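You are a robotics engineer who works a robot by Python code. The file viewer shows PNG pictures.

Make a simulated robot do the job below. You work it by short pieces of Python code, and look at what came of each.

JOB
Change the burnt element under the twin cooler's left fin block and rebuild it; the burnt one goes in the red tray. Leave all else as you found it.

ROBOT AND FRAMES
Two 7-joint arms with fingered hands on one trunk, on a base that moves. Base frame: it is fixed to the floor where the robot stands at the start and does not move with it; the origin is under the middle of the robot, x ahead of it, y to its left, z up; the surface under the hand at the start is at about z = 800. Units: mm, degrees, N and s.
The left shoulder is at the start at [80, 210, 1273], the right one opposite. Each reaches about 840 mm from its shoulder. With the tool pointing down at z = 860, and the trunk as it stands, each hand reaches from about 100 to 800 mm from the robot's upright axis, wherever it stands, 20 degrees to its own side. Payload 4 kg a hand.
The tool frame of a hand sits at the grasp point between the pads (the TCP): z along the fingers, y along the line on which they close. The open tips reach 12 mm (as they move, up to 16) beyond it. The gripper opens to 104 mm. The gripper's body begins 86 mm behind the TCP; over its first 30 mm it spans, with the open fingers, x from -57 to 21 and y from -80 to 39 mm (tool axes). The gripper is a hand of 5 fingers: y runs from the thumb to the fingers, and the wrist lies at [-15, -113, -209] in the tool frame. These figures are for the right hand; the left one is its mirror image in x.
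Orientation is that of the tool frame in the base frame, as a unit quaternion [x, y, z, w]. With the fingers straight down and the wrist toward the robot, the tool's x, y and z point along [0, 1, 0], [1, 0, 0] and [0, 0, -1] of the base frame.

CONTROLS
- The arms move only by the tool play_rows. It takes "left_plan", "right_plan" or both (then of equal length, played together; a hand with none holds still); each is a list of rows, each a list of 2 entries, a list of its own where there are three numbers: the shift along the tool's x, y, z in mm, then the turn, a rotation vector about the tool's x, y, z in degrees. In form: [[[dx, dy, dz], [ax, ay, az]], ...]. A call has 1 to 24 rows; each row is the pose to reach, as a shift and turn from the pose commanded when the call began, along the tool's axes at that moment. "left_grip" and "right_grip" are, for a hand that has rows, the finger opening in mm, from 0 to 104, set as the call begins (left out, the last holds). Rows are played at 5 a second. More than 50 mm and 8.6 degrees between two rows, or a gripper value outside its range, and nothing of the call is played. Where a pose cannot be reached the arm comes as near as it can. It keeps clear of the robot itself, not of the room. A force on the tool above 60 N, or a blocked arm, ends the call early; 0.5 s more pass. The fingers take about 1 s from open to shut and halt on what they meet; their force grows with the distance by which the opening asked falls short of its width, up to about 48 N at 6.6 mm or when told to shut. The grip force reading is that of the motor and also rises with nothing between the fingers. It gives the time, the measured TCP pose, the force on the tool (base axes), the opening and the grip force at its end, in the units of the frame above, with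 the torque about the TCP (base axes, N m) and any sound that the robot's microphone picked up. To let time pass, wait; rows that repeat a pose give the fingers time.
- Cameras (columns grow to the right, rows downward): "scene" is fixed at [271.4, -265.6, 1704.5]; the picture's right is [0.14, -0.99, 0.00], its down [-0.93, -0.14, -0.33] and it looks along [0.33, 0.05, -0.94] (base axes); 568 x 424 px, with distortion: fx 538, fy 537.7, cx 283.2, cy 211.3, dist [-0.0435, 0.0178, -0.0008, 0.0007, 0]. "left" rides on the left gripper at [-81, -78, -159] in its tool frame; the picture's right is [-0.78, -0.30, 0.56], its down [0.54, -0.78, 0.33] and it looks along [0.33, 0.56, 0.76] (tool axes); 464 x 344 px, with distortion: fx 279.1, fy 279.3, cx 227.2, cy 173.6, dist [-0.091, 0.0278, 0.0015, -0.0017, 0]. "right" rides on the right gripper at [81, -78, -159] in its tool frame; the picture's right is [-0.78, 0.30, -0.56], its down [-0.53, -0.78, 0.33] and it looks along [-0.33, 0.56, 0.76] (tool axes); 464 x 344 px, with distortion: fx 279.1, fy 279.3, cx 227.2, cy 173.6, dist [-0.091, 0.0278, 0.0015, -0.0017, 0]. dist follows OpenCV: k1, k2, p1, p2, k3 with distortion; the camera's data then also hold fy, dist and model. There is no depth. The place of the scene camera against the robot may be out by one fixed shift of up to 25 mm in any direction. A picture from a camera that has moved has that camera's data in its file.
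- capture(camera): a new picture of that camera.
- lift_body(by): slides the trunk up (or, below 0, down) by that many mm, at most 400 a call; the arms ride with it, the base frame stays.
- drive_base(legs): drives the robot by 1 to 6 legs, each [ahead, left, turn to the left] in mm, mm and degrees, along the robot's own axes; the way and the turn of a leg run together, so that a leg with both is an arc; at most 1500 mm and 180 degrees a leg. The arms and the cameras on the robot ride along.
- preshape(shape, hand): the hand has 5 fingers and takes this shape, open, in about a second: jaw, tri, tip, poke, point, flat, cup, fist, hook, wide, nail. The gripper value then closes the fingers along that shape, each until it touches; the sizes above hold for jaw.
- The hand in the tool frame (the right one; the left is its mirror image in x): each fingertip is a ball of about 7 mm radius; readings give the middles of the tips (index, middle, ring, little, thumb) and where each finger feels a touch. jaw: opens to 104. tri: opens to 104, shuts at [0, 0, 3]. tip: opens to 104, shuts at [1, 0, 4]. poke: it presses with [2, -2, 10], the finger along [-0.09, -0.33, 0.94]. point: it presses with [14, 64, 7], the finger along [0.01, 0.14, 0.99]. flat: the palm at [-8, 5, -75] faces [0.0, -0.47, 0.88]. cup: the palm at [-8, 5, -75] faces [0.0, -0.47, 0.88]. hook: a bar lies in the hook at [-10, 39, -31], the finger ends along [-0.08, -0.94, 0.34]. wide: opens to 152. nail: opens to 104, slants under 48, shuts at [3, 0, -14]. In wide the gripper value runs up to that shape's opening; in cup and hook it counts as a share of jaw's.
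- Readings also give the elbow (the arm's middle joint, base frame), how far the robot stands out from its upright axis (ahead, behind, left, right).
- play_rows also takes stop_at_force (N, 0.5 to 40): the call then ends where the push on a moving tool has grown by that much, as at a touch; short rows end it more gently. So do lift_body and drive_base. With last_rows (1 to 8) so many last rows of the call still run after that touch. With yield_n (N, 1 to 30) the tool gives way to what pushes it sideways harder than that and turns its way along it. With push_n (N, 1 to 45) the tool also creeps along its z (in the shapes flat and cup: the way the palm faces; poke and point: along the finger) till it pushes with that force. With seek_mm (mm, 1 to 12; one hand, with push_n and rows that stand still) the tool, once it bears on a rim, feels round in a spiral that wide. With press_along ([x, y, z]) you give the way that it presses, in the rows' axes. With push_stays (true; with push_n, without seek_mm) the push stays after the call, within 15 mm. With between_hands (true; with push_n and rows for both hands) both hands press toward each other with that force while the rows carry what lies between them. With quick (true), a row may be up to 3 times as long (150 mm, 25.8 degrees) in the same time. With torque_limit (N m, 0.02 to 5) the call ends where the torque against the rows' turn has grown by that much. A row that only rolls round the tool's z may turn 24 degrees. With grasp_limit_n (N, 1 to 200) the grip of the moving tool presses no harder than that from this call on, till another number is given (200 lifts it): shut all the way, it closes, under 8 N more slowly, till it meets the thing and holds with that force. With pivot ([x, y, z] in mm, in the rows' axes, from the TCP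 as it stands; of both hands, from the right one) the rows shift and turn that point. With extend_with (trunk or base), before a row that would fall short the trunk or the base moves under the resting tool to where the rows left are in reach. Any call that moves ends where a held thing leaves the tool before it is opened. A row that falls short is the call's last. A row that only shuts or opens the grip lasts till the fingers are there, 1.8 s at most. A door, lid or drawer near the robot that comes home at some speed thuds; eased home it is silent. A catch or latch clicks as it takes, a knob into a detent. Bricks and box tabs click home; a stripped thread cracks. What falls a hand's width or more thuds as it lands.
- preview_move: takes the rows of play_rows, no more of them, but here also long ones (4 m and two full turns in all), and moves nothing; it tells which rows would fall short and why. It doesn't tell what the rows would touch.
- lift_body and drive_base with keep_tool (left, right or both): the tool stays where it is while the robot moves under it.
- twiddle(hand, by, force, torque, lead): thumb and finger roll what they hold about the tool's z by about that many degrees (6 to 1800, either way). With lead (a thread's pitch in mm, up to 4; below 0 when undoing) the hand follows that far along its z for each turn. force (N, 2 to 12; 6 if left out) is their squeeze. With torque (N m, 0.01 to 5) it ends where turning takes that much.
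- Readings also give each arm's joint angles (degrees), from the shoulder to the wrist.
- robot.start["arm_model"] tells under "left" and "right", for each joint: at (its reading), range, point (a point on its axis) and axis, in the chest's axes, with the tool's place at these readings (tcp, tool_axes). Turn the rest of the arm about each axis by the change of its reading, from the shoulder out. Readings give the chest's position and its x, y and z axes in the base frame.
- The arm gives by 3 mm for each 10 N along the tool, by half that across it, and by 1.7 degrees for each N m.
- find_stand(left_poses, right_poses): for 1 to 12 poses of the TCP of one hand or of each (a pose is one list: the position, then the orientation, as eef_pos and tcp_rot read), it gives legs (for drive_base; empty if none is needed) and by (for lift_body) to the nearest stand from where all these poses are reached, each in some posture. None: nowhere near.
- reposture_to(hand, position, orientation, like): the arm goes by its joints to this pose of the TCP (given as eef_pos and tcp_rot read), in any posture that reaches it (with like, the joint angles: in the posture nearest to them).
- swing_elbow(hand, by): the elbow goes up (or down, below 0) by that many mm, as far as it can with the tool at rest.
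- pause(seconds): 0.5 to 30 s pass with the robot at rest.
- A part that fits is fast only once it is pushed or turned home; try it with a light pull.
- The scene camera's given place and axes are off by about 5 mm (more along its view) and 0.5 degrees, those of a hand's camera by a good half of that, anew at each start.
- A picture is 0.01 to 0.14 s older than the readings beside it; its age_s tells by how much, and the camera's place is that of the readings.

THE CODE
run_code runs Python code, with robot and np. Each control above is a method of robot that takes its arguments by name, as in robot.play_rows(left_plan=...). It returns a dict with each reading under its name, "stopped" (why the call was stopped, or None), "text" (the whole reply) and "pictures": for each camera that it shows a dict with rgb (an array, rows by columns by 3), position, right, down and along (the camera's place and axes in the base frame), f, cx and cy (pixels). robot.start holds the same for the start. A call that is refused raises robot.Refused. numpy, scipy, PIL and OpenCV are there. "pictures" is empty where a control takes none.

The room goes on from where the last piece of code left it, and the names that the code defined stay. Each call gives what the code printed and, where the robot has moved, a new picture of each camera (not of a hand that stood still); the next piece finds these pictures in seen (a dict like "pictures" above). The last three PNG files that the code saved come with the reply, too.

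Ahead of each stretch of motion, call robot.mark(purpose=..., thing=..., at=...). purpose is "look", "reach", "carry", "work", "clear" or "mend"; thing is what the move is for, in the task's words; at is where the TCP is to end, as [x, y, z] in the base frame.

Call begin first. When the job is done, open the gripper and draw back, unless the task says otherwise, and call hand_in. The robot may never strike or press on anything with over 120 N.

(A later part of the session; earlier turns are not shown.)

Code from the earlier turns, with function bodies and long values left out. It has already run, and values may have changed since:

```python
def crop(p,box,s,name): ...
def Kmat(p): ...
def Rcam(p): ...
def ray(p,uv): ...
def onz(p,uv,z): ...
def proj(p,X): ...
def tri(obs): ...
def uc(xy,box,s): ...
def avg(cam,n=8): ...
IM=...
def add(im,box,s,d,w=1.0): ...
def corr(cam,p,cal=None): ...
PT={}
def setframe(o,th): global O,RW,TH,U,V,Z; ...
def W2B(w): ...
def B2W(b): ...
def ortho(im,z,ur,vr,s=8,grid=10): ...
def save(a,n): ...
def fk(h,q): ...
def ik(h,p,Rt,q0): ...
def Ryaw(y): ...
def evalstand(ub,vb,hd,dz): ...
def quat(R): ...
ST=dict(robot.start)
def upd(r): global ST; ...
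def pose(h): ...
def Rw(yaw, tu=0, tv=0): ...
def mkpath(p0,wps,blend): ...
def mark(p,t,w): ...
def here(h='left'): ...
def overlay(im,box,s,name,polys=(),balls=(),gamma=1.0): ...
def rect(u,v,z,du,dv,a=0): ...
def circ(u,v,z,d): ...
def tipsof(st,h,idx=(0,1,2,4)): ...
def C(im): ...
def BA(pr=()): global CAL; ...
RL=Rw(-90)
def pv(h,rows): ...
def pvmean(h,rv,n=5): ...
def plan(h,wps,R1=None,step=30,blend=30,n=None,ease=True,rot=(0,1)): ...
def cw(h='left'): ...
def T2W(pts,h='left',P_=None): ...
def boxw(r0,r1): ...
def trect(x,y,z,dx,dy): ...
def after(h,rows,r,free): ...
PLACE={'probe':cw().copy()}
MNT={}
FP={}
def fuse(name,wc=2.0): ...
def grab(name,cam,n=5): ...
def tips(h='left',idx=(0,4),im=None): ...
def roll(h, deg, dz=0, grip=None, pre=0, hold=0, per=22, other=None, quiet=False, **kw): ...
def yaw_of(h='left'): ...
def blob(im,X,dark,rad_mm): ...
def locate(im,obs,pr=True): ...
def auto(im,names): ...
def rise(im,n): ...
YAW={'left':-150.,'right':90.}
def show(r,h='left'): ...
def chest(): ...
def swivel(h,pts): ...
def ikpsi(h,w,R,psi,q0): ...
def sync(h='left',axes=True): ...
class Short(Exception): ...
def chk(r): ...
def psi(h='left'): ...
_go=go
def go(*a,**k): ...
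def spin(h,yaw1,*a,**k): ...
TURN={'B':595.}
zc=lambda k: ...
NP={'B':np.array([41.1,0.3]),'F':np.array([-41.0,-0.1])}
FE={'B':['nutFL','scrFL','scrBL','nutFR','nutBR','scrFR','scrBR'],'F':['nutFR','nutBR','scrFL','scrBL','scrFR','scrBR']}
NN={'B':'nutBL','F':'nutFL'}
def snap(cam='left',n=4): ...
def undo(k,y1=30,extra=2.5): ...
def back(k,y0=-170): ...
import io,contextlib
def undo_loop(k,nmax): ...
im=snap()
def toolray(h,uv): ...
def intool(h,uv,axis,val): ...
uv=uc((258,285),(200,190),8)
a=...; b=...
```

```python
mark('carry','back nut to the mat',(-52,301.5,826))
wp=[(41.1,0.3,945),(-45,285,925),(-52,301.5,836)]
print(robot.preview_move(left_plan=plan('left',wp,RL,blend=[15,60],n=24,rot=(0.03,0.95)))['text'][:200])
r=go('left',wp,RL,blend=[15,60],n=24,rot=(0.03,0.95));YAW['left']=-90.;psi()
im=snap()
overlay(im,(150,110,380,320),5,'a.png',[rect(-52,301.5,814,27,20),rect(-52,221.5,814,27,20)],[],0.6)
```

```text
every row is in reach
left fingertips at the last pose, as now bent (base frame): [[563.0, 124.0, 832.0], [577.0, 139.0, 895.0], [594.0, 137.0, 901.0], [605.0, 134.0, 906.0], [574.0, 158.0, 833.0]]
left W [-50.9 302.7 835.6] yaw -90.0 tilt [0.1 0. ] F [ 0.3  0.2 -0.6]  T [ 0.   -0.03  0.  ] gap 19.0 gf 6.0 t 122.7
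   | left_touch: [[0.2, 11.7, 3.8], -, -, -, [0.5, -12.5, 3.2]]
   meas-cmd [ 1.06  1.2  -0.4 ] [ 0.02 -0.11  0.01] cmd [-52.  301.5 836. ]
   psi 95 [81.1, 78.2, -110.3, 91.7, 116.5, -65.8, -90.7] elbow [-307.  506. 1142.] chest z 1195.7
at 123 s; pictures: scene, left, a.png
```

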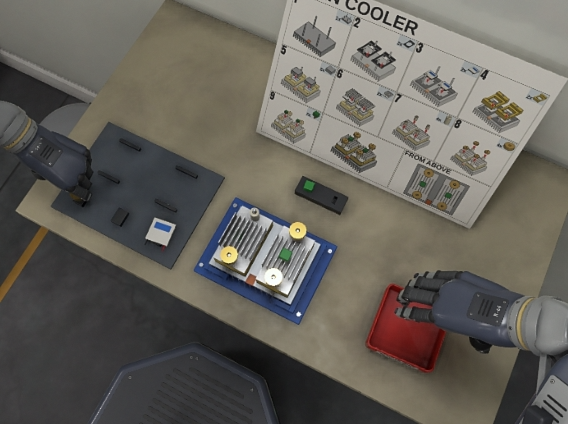

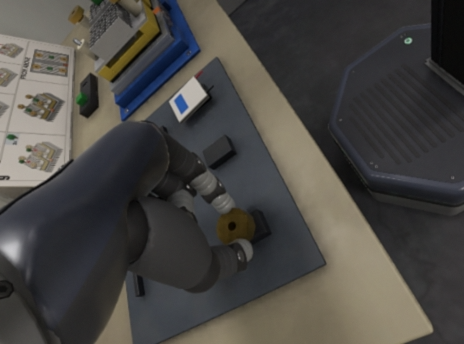

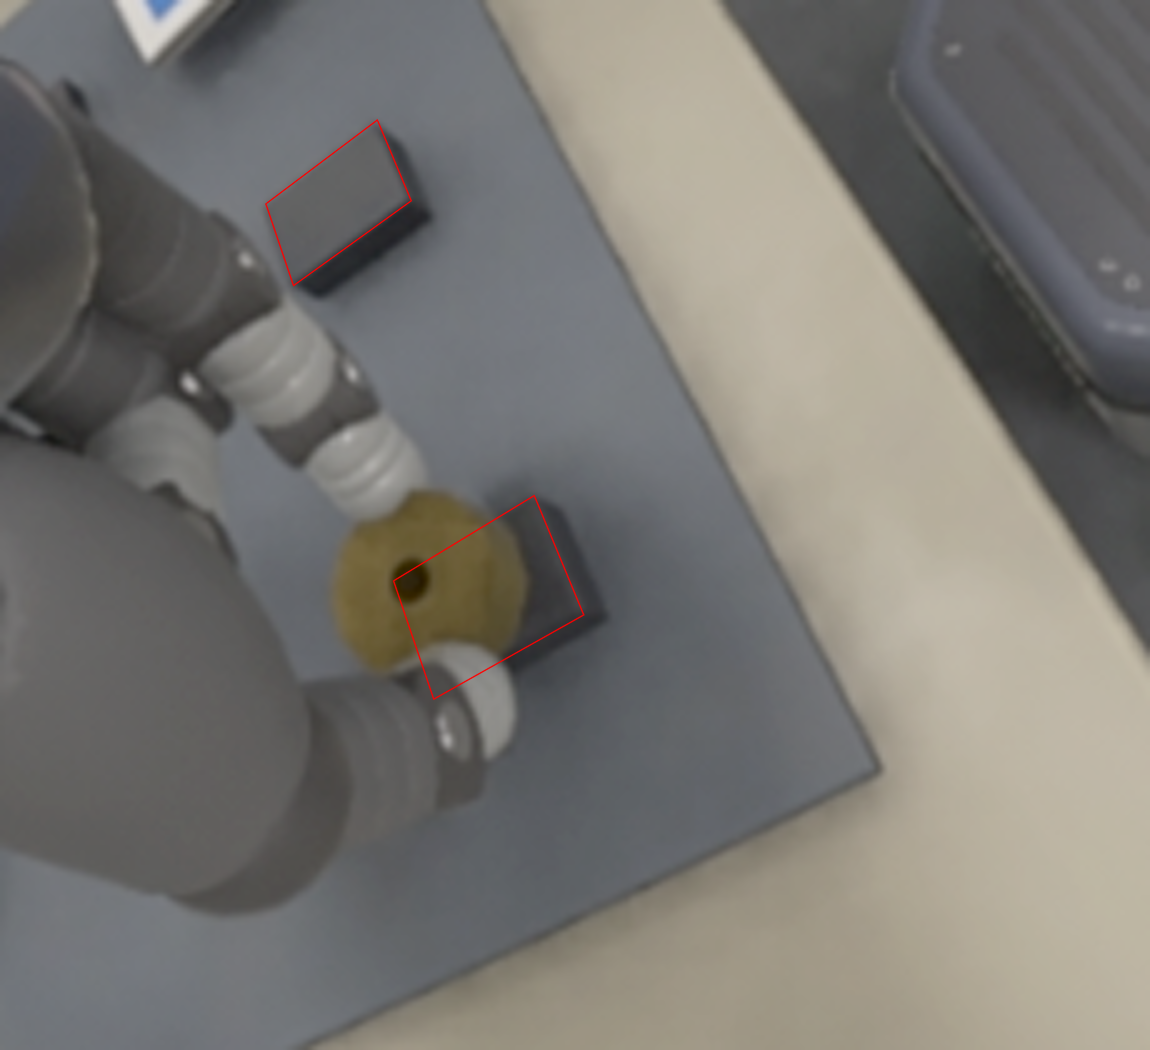

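```python
r=go('left',[(-52,301.5,822)],step=3,ease=False,stop_at_force=2)
PLACE['nutB']=cw().copy()
mark('clear','back nut',cw()+[0,0,20])
r=go('left',[cw()+[0,0,0.2]],grip=37,n=1)
mark('reach','front nut of the left fin block',(*NP['F'],904))
wp=[(-52,301.5,900),(-43,40,945),(*NP['F'],922)]
print(robot.preview_move(left_plan=plan('left',wp,Rw(-170),blend=[35,25],rot=(0.1,0.95)))['text'][:100])
r=go('left',wp,Rw(-170),blend=[35,25],rot=(0.1,0.95));YAW['left']=-170.;psi()
im=snap();auto(im,['nutFL','scrFL','scrBL','nutFR','scrFR'])
overlay(im,(150,110,380,320),5,'a.png',[circ(*B2W(PT['nutFL']),26),circ(*B2W(PT['nutFR']),26)],tips(),0.6)
s=snap('scene');crop(IM[s][1],(50,160,130,230),8,'b.png')
```

```text
left W [-51.2 300.8 830.8] yaw -90.0 tilt [0.1 0. ] F [ 0.2 -0.3  0. ]  T [0.03 0.   0.02] gap 19.0 gf 5.5 t 124.1
   | left_touch: [[0.2, 11.5, 4.0], -, -, -, [0.0, -12.9, 3.7]]
   | stopped in row 4 (left hand): the force on the tool changed by as much as was asked; the commanded pose now lies on the row's line, as far along as the tool got
   meas-cmd [ 0.85 -0.67 -0.  ] [ 0.02 -0.11  0.01] cmd [-52.  301.5 830.8]
left W [-50.8 302.1 829.5] yaw -90.0 tilt [0.1 0. ] F [0.2 0.3 1. ]  T [ 0.03 -0.02  0.02] gap 34.4 gf 0.1 t 125.7
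   meas-cmd [ 1.16  0.6  -1.5 ] [ 0.02 -0.11  0.01] cmd [-52.  301.5 831. ]
every row is in reach
left fingertips at the last pose, as now bent (base frame): [[457.0, -145.0, 9
left W [-41.6  -0.4 919.3] yaw -169.9 tilt [-0.4  0.2] F [-0.3  0.1  0.7]  T [-0.04 -0.   -0.01] gap 34.4 gf 0.1 t 129.9
   meas-cmd [-0.61 -0.33 -2.7 ] [0.23 0.39 0.05] cmd [-41.   -0.1 922. ]
   psi 92 [9.3, 85.4, -96.3, 73.0, 123.0, -93.8, -107.2] elbow [ -45.  282. 1169.] chest z 1189.8
3 features
L_10 located TCP [-41.47  -0.3  923.14] shift [-0.27 -0.1   2.15] res [-0.4 -0.1  1.  -0.1 -0.2  0.2]
at 130 s; pictures: scene, left, a.png, b.png
```

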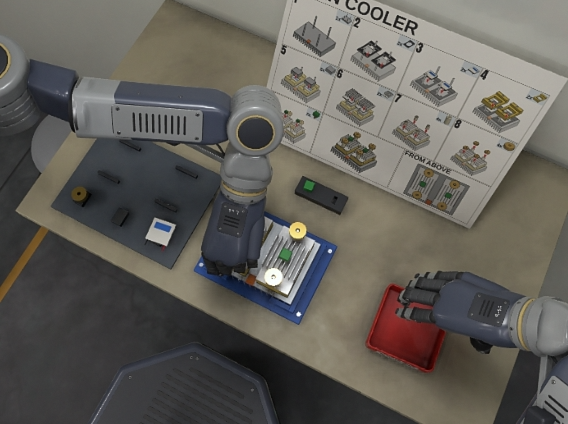

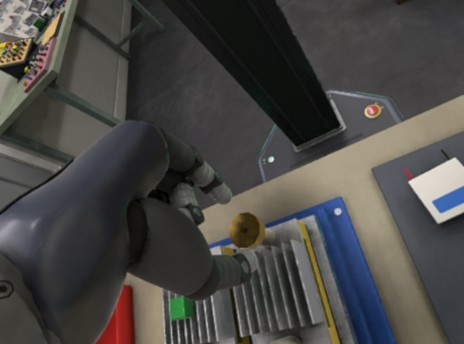

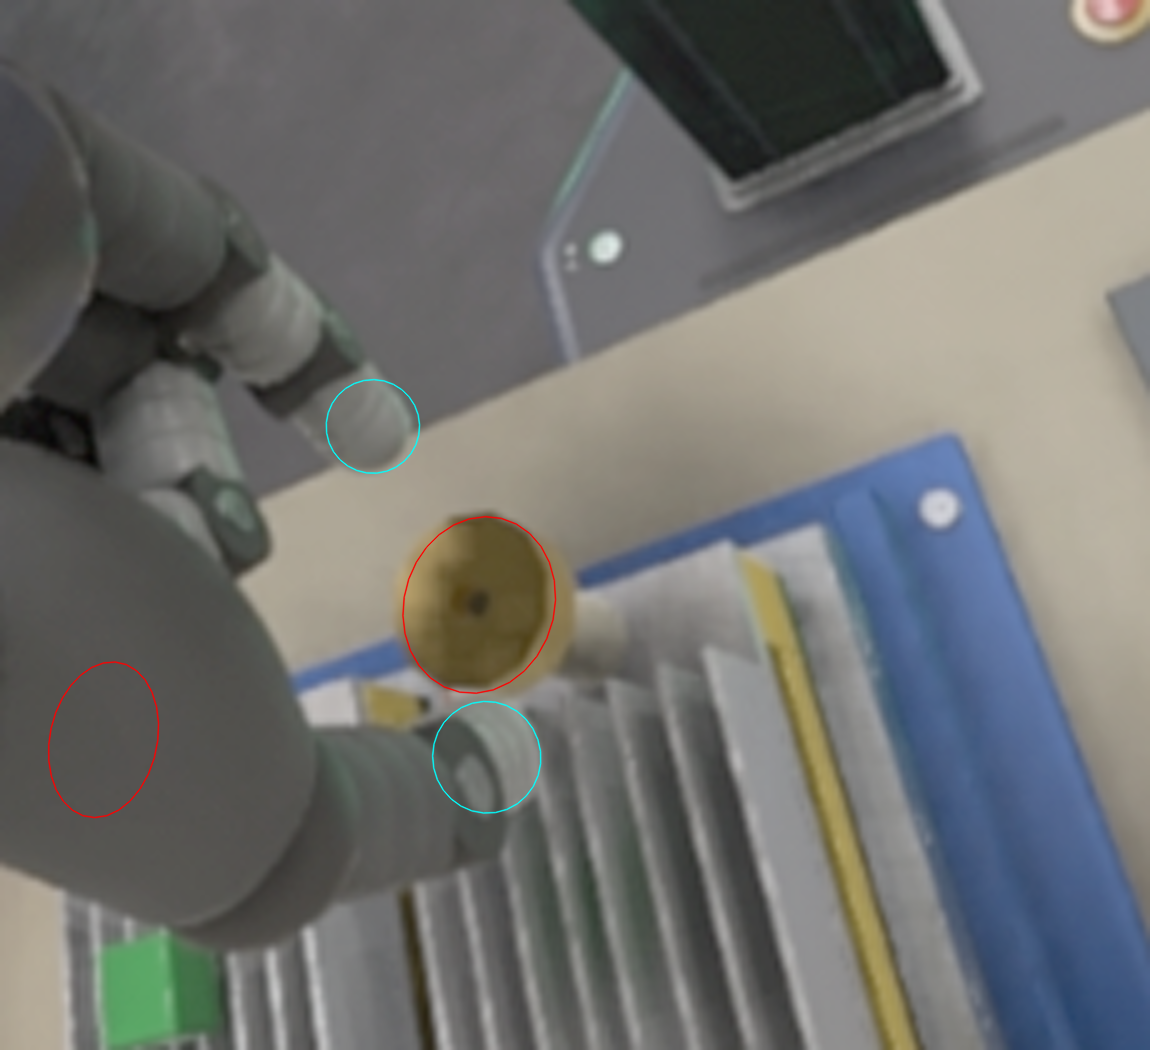

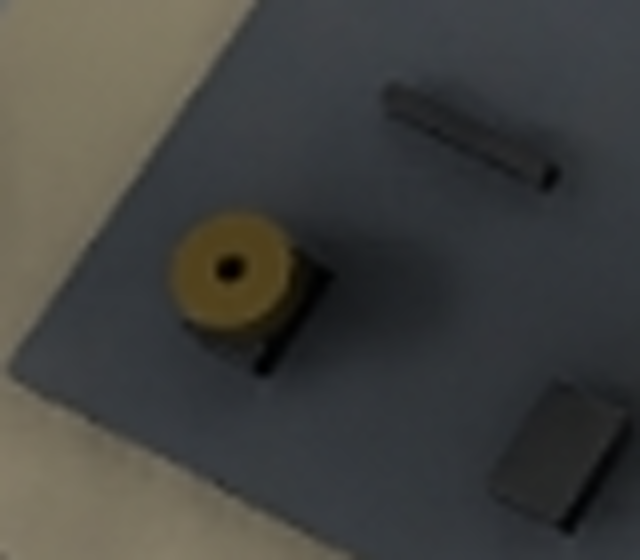

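```python
TURN['F']=0.
zc=lambda k:903.4+TURN[k]/360*0.9-0.3
r=go('left',[(*NP['F'],zc('F'))],step=8)
mark('work','front nut: unscrew',(*NP['F'],908))
r=go('left',[cw()],grip=0,n=1,hold=1,grasp_limit_n=8)
imF0=snap()
for y in (-166,-162,-155):
    r=spin('left',y,per=4)
imF1=snap()
save(np.hstack([overlay(k,(200,190,280,260),8,None,[],[],0.6) for k in(imF0,imF1)]),'a.png')
```

```text
left W [-39.4  -1.8 904.3] yaw -169.9 tilt [-0.4  0.2] F [-0.1  0.8  0.1]  T [-0.01  0.02  0.  ] gap 34.4 gf 0.1 t 131.0
   meas-cmd [ 1.64 -1.69  1.2 ] [0.23 0.39 0.05] cmd [-41.   -0.1 903.1]
left W [-41.4  -1.3 902.3] yaw -169.9 tilt [-0.4  0.1] F [-1.4  0.2  0.3] Fm [-1.  -0.2 -0.1] T [0.   0.02 0.06] gap 20.6 gf 7.7 t 132.5
   | left_touch: [[-0.3, 13.0, 3.8], -, -, -, [1.4, -13.3, 3.3]]
   meas-cmd [-0.42 -1.22 -0.8 ] [0.08 0.35 0.14] cmd [-41.   -0.1 903.1]
left W [-40.7  -1.  902.9] yaw -165.8 tilt [-0.3 -0.1] F [-1.8 -2.   0.7]  T [0.01 0.04 0.04] gap 20.8 gf 7.8 t 133.1
   | left_touch: [[-1.4, 12.6, 3.3], -, -, -, [2.1, -12.0, 2.2]]
   meas-cmd [ 0.31 -0.87 -0.2 ] [-0.09  0.31  0.19] cmd [-41.   -0.1 903.1]
   psi 91 [10.5, 82.8, -96.8, 73.2, 121.0, -90.8, -105.3] elbow [ -47.  285. 1153.] chest z 1189.8
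left W [-41.1  -0.9 901.7] yaw -161.8 tilt [-0.1 -0.1] F [-0.4 -1.3  3.7]  T [ 0.01  0.01 -0.05] gap 21.3 gf 8.0 t 133.7
   | left_touch: [[0.1, 13.3, 4.1], -, -, -, [2.0, -13.1, 1.8]]
   meas-cmd [-0.13 -0.81 -1.4 ] [-0.1   0.05  0.16] cmd [-41.   -0.1 903.1]
   psi 92 [12.2, 83.5, -97.6, 74.8, 122.3, -88.0, -102.6] elbow [ -48.  297. 1158.] chest z 1187.7
left W [-40.3   0.5 902.2] yaw -154.9 tilt [-0.4  0. ] F [-0.7 -1.8  0.9]  T [ 0.03  0.   -0.08] gap 19.5 gf 7.7 t 134.5
   | left_touch: [[-0.9, 12.8, 4.2], -, -, -, [1.3, -11.9, 2.9]]
   meas-cmd [ 0.65  0.62 -0.9 ] [0.03 0.36 0.14] cmd [-41.   -0.1 903.1]
   psi 91 [14.7, 83.1, -97.1, 77.0, 122.0, -84.6, -96.7] elbow [ -52.  307. 1153.] chest z 1187.9
at 134 s; pictures: scene, left, a.png
```

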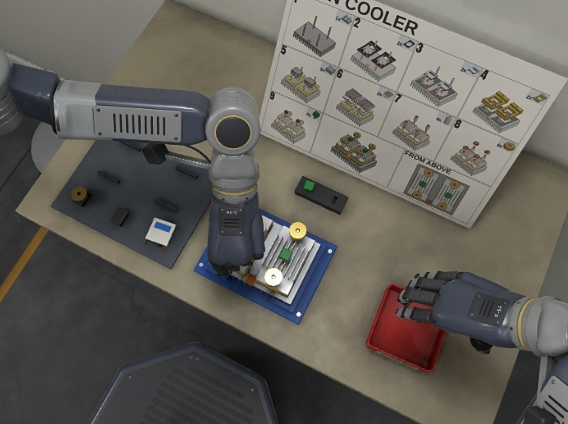

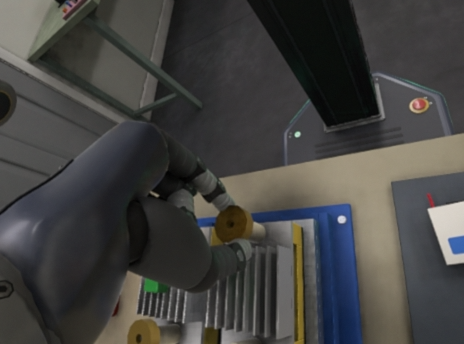

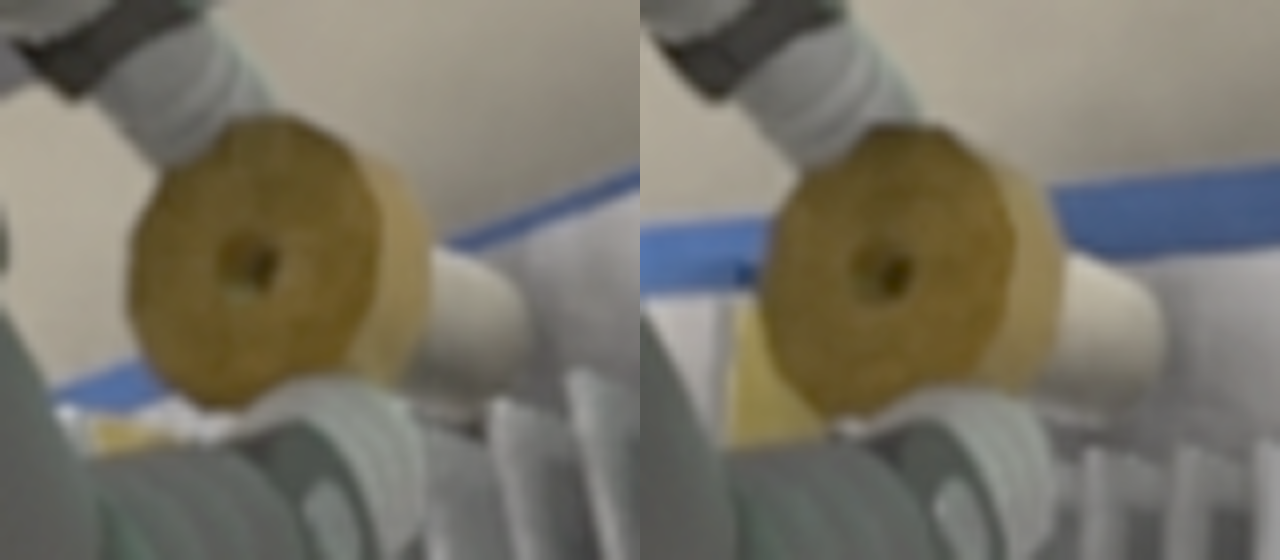

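```python
def stroke(k,y1=30,extra=0,hold=0):
    TURN[k]+=y1-YAW['left'];return spin('left',y1,(*NP[k],zc(k)+extra),hold=hold)
def quiet(f,*a,**k):
    buf=io.StringIO()
    try:
        with contextlib.redirect_stdout(buf): r=f(*a,**k)
    except Exception:
        print(buf.getvalue());raise
    for l in buf.getvalue().split('\n'):
        if 'heard' in l or 'stopped' in l: print(l)
    return r
TURN['F']=15.
r=stroke('F')
for i in range(7):
    quiet(back,'F')
    quiet(go,'left',[cw()],grip=0,n=1,grasp_limit_n=6)
    late=TURN['F']+200>3.3*360
    r=quiet(stroke,'F',extra=2.5 if late else 0,hold=2 if late else 0)
    print('turns %.2f'%(TURN['F']/360),r.get('left_mean force'),ST['left_ft_torque'],ST['left_finger_gap'],end='');psi()
    if r['stopped'] or (late and r['left_mean force'][2]>-1.2): break
im=snap()
overlay(im,(200,190,280,260),8,'a.png',[circ(*B2W(PT['nutFL']),26)],[],0.6)
```

```text
left W [-39.7  -1.7 903.7] yaw 29.8 tilt [ 0.3 -0.4] F [-1.7  1.7  0.7]  T [-0.01 -0.   -0.02] gap 17.7 gf 7.9 t 137.2
   | left_touch: [[1.2, 11.9, 4.0], -, -, -, [0.4, -12.8, 3.1]]
   meas-cmd [ 1.29 -1.59  0.1 ] [-0.38 -0.35 -0.15] cmd [-41.   -0.1 903.6]
   psi 94 [-0.2, 85.0, -103.3, 107.7, 56.1, -106.7, 137.8] elbow [ -35.  229. 1168.] chest z 1189.7
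turns 1.11 None [0.02, 0.0, -0.07] 19.7   psi 90 [0.3, 82.3, -101.2, 107.6, 53.8, -109.1, 136.3] elbow [ -37.  232. 1152.] chest z 1188.0
turns 1.67 None [-0.01, -0.02, 0.01] 18.6   psi 92 [-0.2, 83.0, -102.7, 107.3, 54.1, -107.8, 136.8] elbow [ -37.  229. 1162.] chest z 1194.3
turns 2.22 None [-0.05, 0.0, -0.03] 20.5   psi 91 [0.3, 82.8, -101.1, 107.8, 54.2, -109.2, 136.1] elbow [ -38.  233. 1155.] chest z 1187.7
turns 2.78 None [0.03, -0.05, -0.03] 17.2   psi 92 [-0.2, 83.4, -102.2, 107.4, 55.0, -108.2, 136.6] elbow [ -37.  230. 1161.] chest z 1191.8
turns 3.33 [-0.36, 1.12, -1.91] [0.0, 0.04, -0.05] 21.8   psi 92 [-0.2, 83.4, -102.1, 107.8, 54.8, -108.5, 137.0] elbow [ -36.  231. 1162.] chest z 1192.1
turns 3.89 [0.46, -0.18, -1.68] [0.02, 0.03, -0.05] 19.7   psi 96 [-0.8, 86.9, -103.4, 107.8, 58.5, -106.4, 138.2] elbow [ -33.  227. 1177.] chest z 1189.3
turns 4.44 [-0.39, 0.21, -0.43] [0.0, -0.01, 0.01] 19.8   psi 92 [-0.1, 83.8, -101.4, 107.4, 55.7, -108.8, 136.1] elbow [ -36.  232. 1164.] chest z 1189.6
at 200 s; pictures: scene, left, a.png
```

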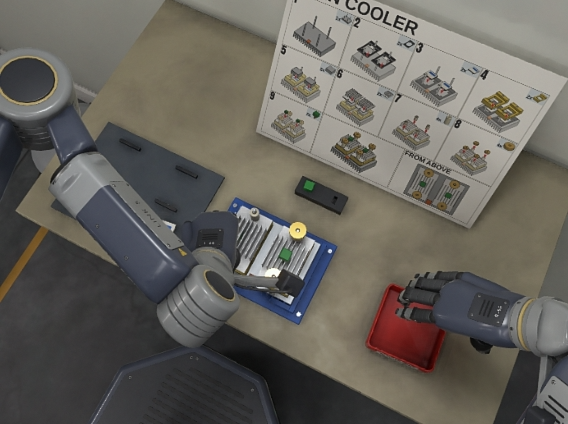

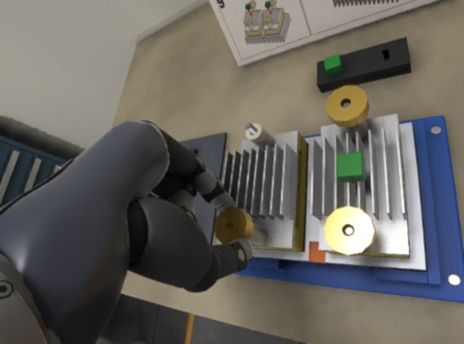

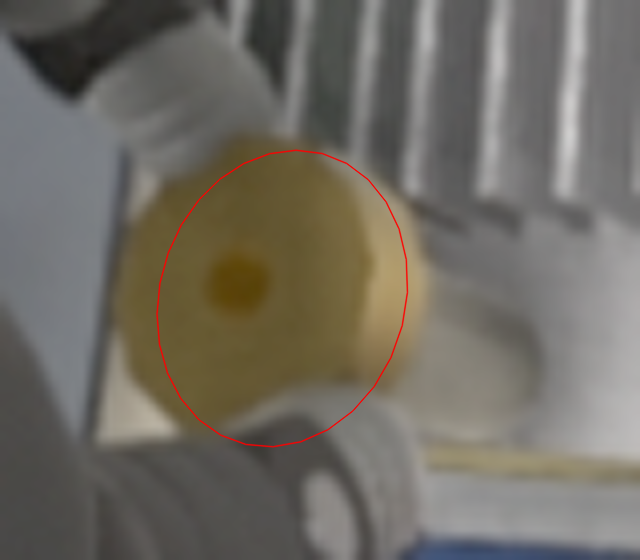

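```python
imNF=im
mark('carry','front nut to the mat',(-17,222,814))
wp=[(*NP['F'],945),(-19,205,915),(-17,222,824)]
print(robot.preview_move(left_plan=plan('left',wp,RL,blend=[15,55],n=22,rot=(0.04,0.95)))['text'][:30])
r=go('left',wp,RL,blend=[15,55],n=22,rot=(0.04,0.95));YAW['left']=-90.;psi()
r=go('left',[(-17,222,811)],step=3,ease=False,stop_at_force=2.5)
im=snap()
overlay(im,(150,110,380,320),5,'a.png',[circ(-17,222,803,26),circ(-17,222,812.6,26),rect(-52,221.5,814,27,20)],[],0.6)
overlay(imNF,(225,100,385,270),7,'b.png',[circ(41.1,0.3,894,14),circ(41.1,0.3,862,14),circ(41.1,0.3,901,5)],[],0.8)
```

```text
left hand would fall short: ro
left W [-25.1 142.3 925. ] yaw -36.0 tilt [ 0.1 -0.1] F [ 0.1  0.4 -1.3]  T [-0.03 -0.   -0.02] gap 20.8 gf 6.1 t 203.3
   | left_touch: [[-0.3, 12.6, 3.9], -, -, -, [0.9, -12.1, 2.6]]
   | left hand out of reach, approached as far as the arm can: row 12 (row 12: the arm would meet the robot's body; short by 7.0 mm and 3.0 degrees)
   meas-cmd [ -8.1  -79.66 101.  ] [-0.12 -0.02 54.03] cmd [-17. 222. 824.]
Traceback (most recent call last):
  File "code49", line 6, in <module>
    r=go('left',wp,RL,blend=[15,55],n=22,rot=(0.04,0.95));YAW['left']=-90.;psi()
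  File "code38", line 9, in go
    r=_go(*a,**k);chk(r);return r
                  ~~~^^^
  File "code38", line 4, in chk
    if 'out of reach' in r['text'] or 'falls short' in r['text']: raise Short('fell short')
                                                                  ^^^^^^^^^^^^^^^^^^^^^^^^^
Short: fell short
at 203 s; pictures: scene, left
```

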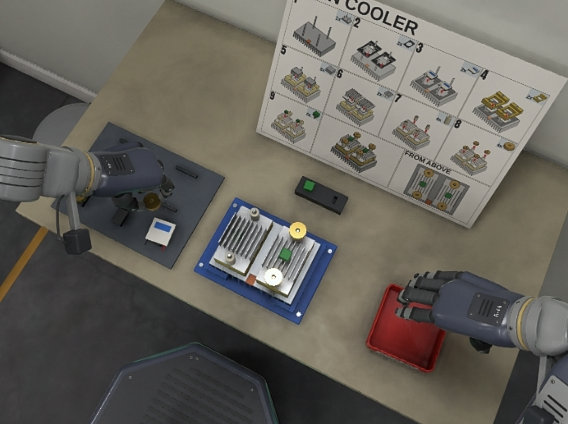

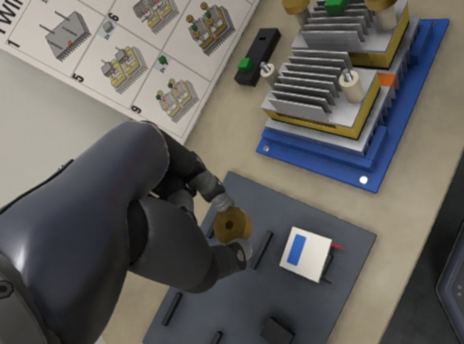

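```python
def go(h,wps,R1=None,grip=None,step=30,blend=30,n=None,ease=True,rot=(0,1),hold=0,dry=False,**kw):
    rows=plan(h,wps,R1,step,blend,n,ease,rot)
    if dry or np.linalg.norm(rows[-1][0])>25 or np.linalg.norm(rows[-1][1])>8:
        t=robot.preview_move(**{h+'_plan':rows})['text']
        if dry: print(t[:400]);return t.startswith('every row')
        if not t.startswith('every row'): print(t);raise Short('preview')
    r=_go(h,wps,R1,grip,step,blend,n,ease,rot,hold,**kw);chk(r)
    y=yaw_of(h);YAW[h]=(y+250)%360-250 if h=='left' else y
    return r
sync('left');psi()
wp=[(-10,195,905),(-17,222,824)]
go('left',wp,RL,blend=45,rot=(0,0.6),dry=True)
```

```text
sync left [-25.97 140.32 923.  ] yaw -36.02 tilt [0. 0.] vs tracked [ -8.97 -81.68  99.  ] vs meas [-0.87 -2.03 -2.  ]
   psi 109 [61.4, 100.2, -112.0, 127.2, 55.8, -36.3, 47.7] elbow [-214.  481. 1252.] chest z 1192.2
every row is in reach
left fingertips at the last pose, as now bent (base frame): [[571.0, 37.0, 820.0], [584.0, 53.0, 883.0], [601.0, 50.0, 890.0], [613.0, 47.0, 894.0], [583.0, 70.0, 821.0]]
at 203 s; pictures: scene
```

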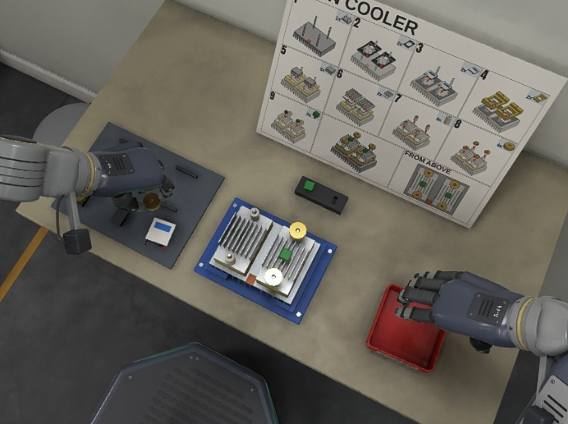

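```python
r=go('left',wp,RL,blend=45,rot=(0,0.6));psi()
r=go('left',[(-17,222,811)],step=3,ease=False,stop_at_force=2.5)
im=snap()
overlay(im,(150,110,380,320),5,'a.png',[circ(-17,222,803,26),circ(-17,222,812.6,26),rect(-52,221.5,814,27,20)],[],0.6)
overlay(imNF,(225,100,385,270),7,'b.png',[circ(41.1,0.3,894,14),circ(41.1,0.3,862,14),circ(41.1,0.3,901,5)],[],0.8)
```

```text
left W [-17.5 222.6 823.6] yaw -89.8 tilt [-0.4  0.2] F [ 0.2  0.6 -0.4]  T [ 0.04 -0.03  0.01] gap 20.8 gf 6.2 t 208.0
   | left_touch: [[-0.7, 12.9, 4.1], -, -, -, [0.8, -11.6, 2.9]]
   meas-cmd [-0.46  0.6  -0.4 ] [0.17 0.38 0.23] cmd [-17. 222. 824.]
   psi 77 [71.5, 64.5, -99.4, 92.6, 99.6, -69.6, -74.0] elbow [-266.  476. 1063.] chest z 1190.2
left W [-17.5 222.2 817.6] yaw -89.8 tilt [-0.4  0.2] F [0.8 0.1 0.3]  T [-0.04 -0.    0.  ] gap 19.4 gf 5.5 t 209.5
   | left_touch: [[0.1, 13.3, 4.4], -, -, -, [-0.1, -11.8, 2.7]]
   | stopped in row 5 (left hand): the force on the tool changed by as much as was asked; the commanded pose now lies on the row's line, as far along as the tool got
   meas-cmd [-0.53  0.15 -0.  ] [0.17 0.38 0.23] cmd [-17.  222.  817.6]
at 209 s; pictures: scene, left, a.png, b.png
```

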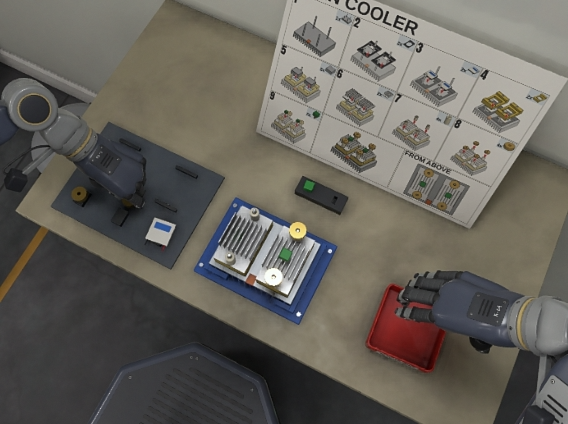

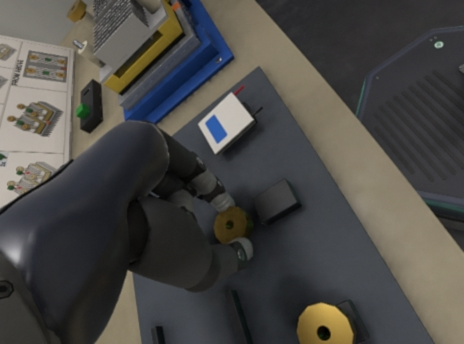

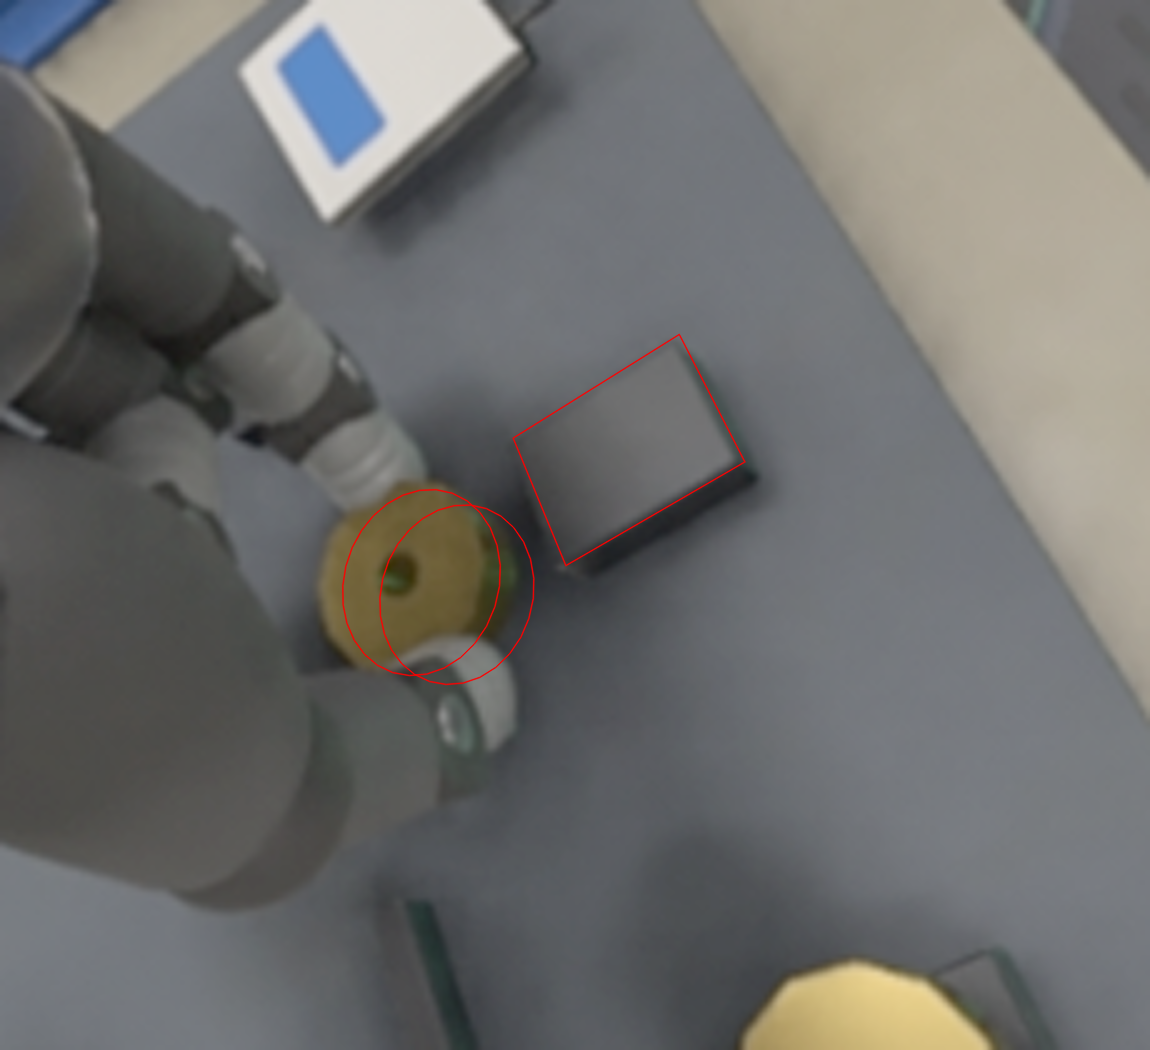

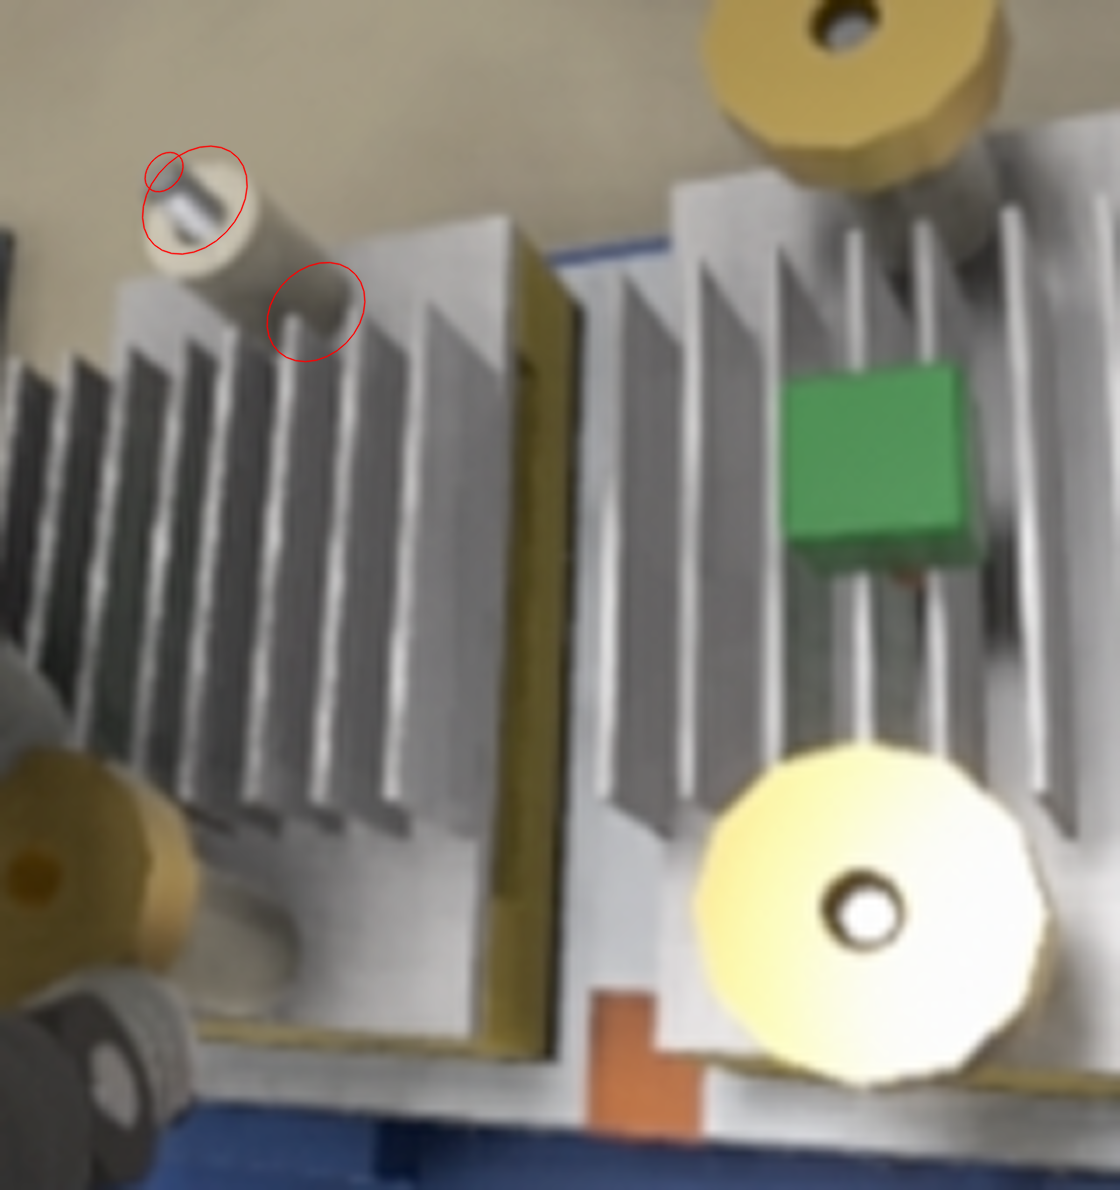

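```python
r=go('left',[(-17,222,814.3)],RL,n=2,hold=2)
PLACE['nutF']=cw().copy()
mark('clear','front nut',cw()+[0,0,20])
r=go('left',[cw()+[0,0,0.2]],grip=36,n=1)
mark('reach','front sleeve',(*NP['F'],890))
r=go('left',[(-17,222,905),(-40,25,940),(*NP['F'],918)],RL,blend=[40,20]);psi()
im=snap();auto(im,['scrFL','scrBL','nutFR','scrFR'])
overlay(im,(170,130,350,300),7,'a.png',[circ(*NP['F'],893,14),circ(*NP['F'],862,14),circ(*NP['F'],901,5)],tips(),0.7)
```

```text
left W [-17.5 222.1 817.3] yaw -89.8 tilt [-0.4  0.1] F [-0.7 -1.   5.8] Fm [-0.4  0.7  5.8] T [ 0.   -0.03  0.  ] gap 19.5 gf 5.7 t 210.3
   | left_touch: [[-1.7, 13.3, 4.9], -, -, -, [-0.9, -13.0, 4.3]]
   meas-cmd [-0.49  0.06  3.  ] [0.06 0.36 0.23] cmd [-17.  222.  814.3]
left W [-18.4 219.7 817. ] yaw -89.8 tilt [-0.4  0.2] F [ 0.3 -1.9  4.8]  T [-0.13  0.04  0.  ] gap 39.3 gf 5.6 t 212.7
   | left_touch: [[-3.1, 28.7, 11.1], -, -, -, -]
   meas-cmd [-1.4  -2.25  2.5 ] [0.17 0.38 0.23] cmd [-17.  222.  814.5]
left W [-42.5  -0.9 917.5] yaw -89.8 tilt [-0.4  0.1] F [-0.1  0.1  0.1]  T [0.02 0.02 0.03] gap 37.9 gf 0.0 t 216.1
   meas-cmd [-1.49 -0.84 -0.5 ] [0.06 0.36 0.23] cmd [-41.   -0.1 918. ]
   psi 79 [36.6, 74.7, -92.9, 106.5, 89.0, -57.1, -24.2] elbow [-116.  403. 1115.] chest z 1191.7
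3 features
L_16 located TCP [-42.23  -0.65 918.19] shift [-0.53 -0.28  0.43] res [ 0.1  0.1 -0.   0.  -0.1 -0.1]
at 216 s; pictures: scene, left, a.png
```

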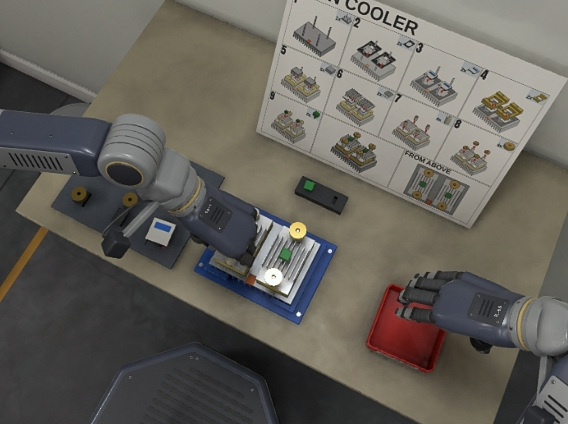

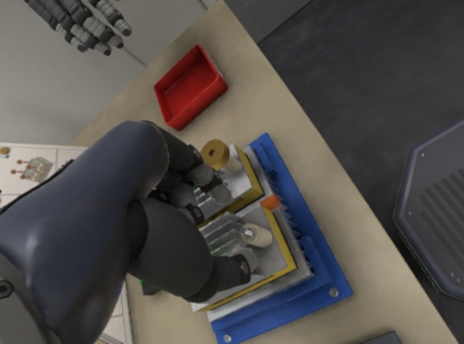

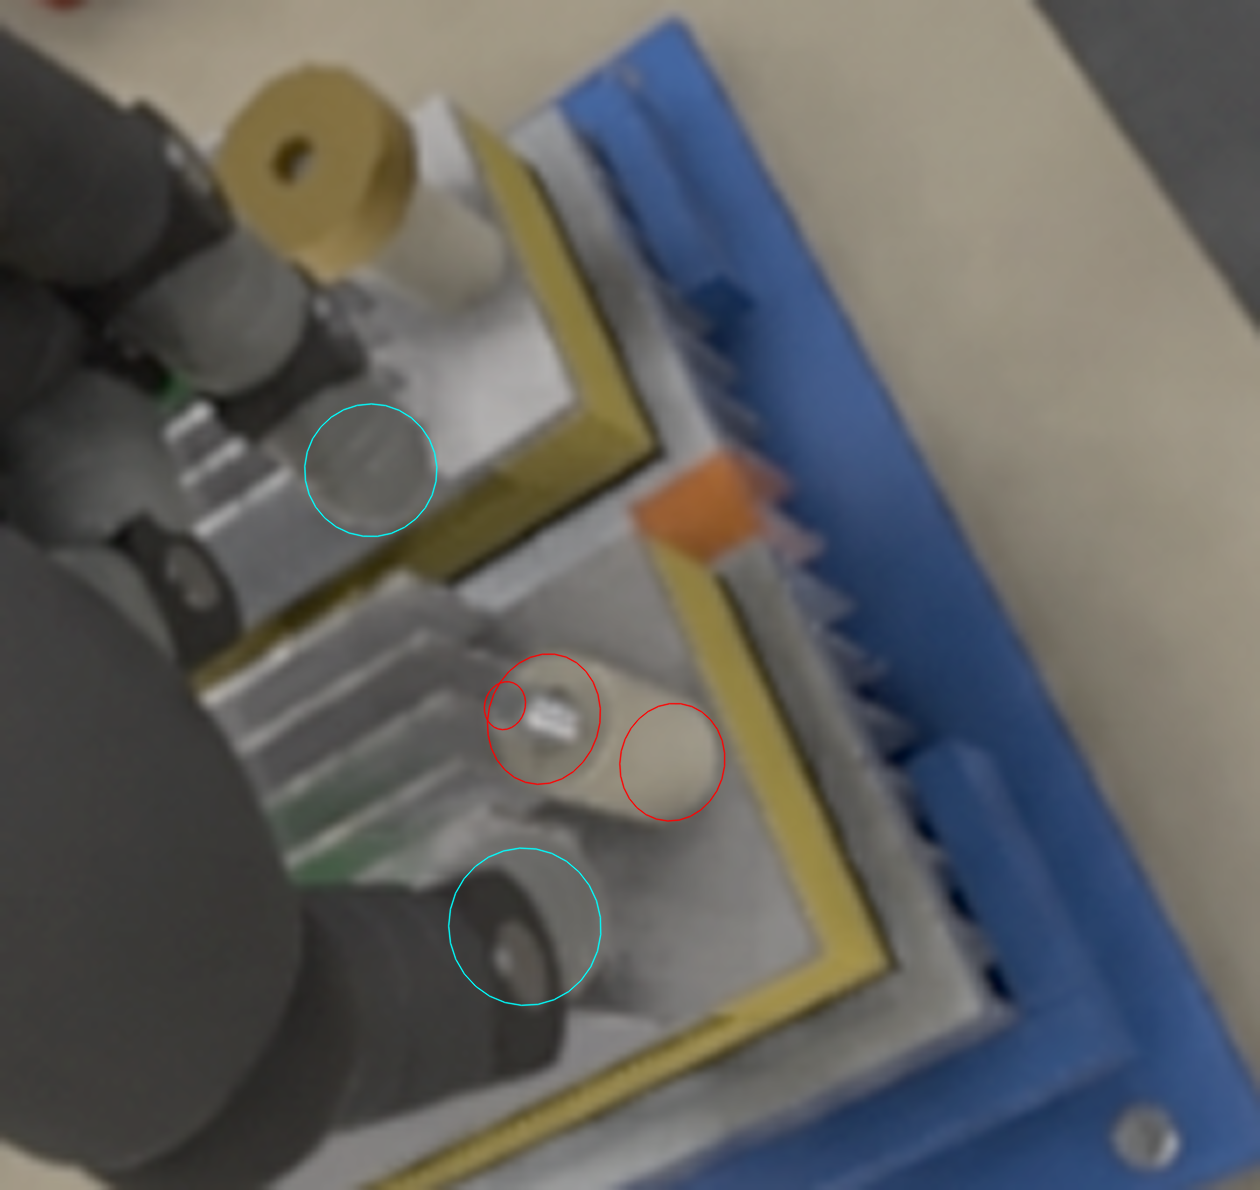

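```python
print([ (k,B2W(FP[k][0]).round(0)) for k in IM if k.startswith('L_')])
```

```text
[('L_1', array([ 41.,   0., 908.])), ('L_2', array([ 42.,   1., 906.])), ('L_3', array([ 41.,   0., 909.])), ('L_4', array([ 41.,   1., 907.])), ('L_5', array([ 41.,   0., 910.])), ('L_6', array([ 41.,   1., 907.])), ('L_7', array([ 41.,  -0., 911.])), ('L_8', array([ 41.,  -0., 913.])), ('L_9', array([-52., 302., 836.])), ('L_10', array([-41.,  -0., 921.])), ('L_12', array([-41.,  -1., 903.])), ('L_13', array([-41.,   0., 903.])), ('L_14', array([-41.,  -1., 910.])), ('L_15', array([-17., 222., 817.])), ('L_16', array([-42.,  -0., 918.]))]
at 216 s; pictures: none, as the robot has not moved
```

```python
overlay('L_9',(160,50,340,280),6,'a.png',[],[],0.6)
overlay('L_15',(180,50,380,344),5,'b.png',[],[],0.6)
s=snap('scene');SC1=s
overlay(s,(60,170,190,260),9,'c.png',[],[],0.6)
```

```text
at 216 s; pictures: a.png, b.png, c.png
```

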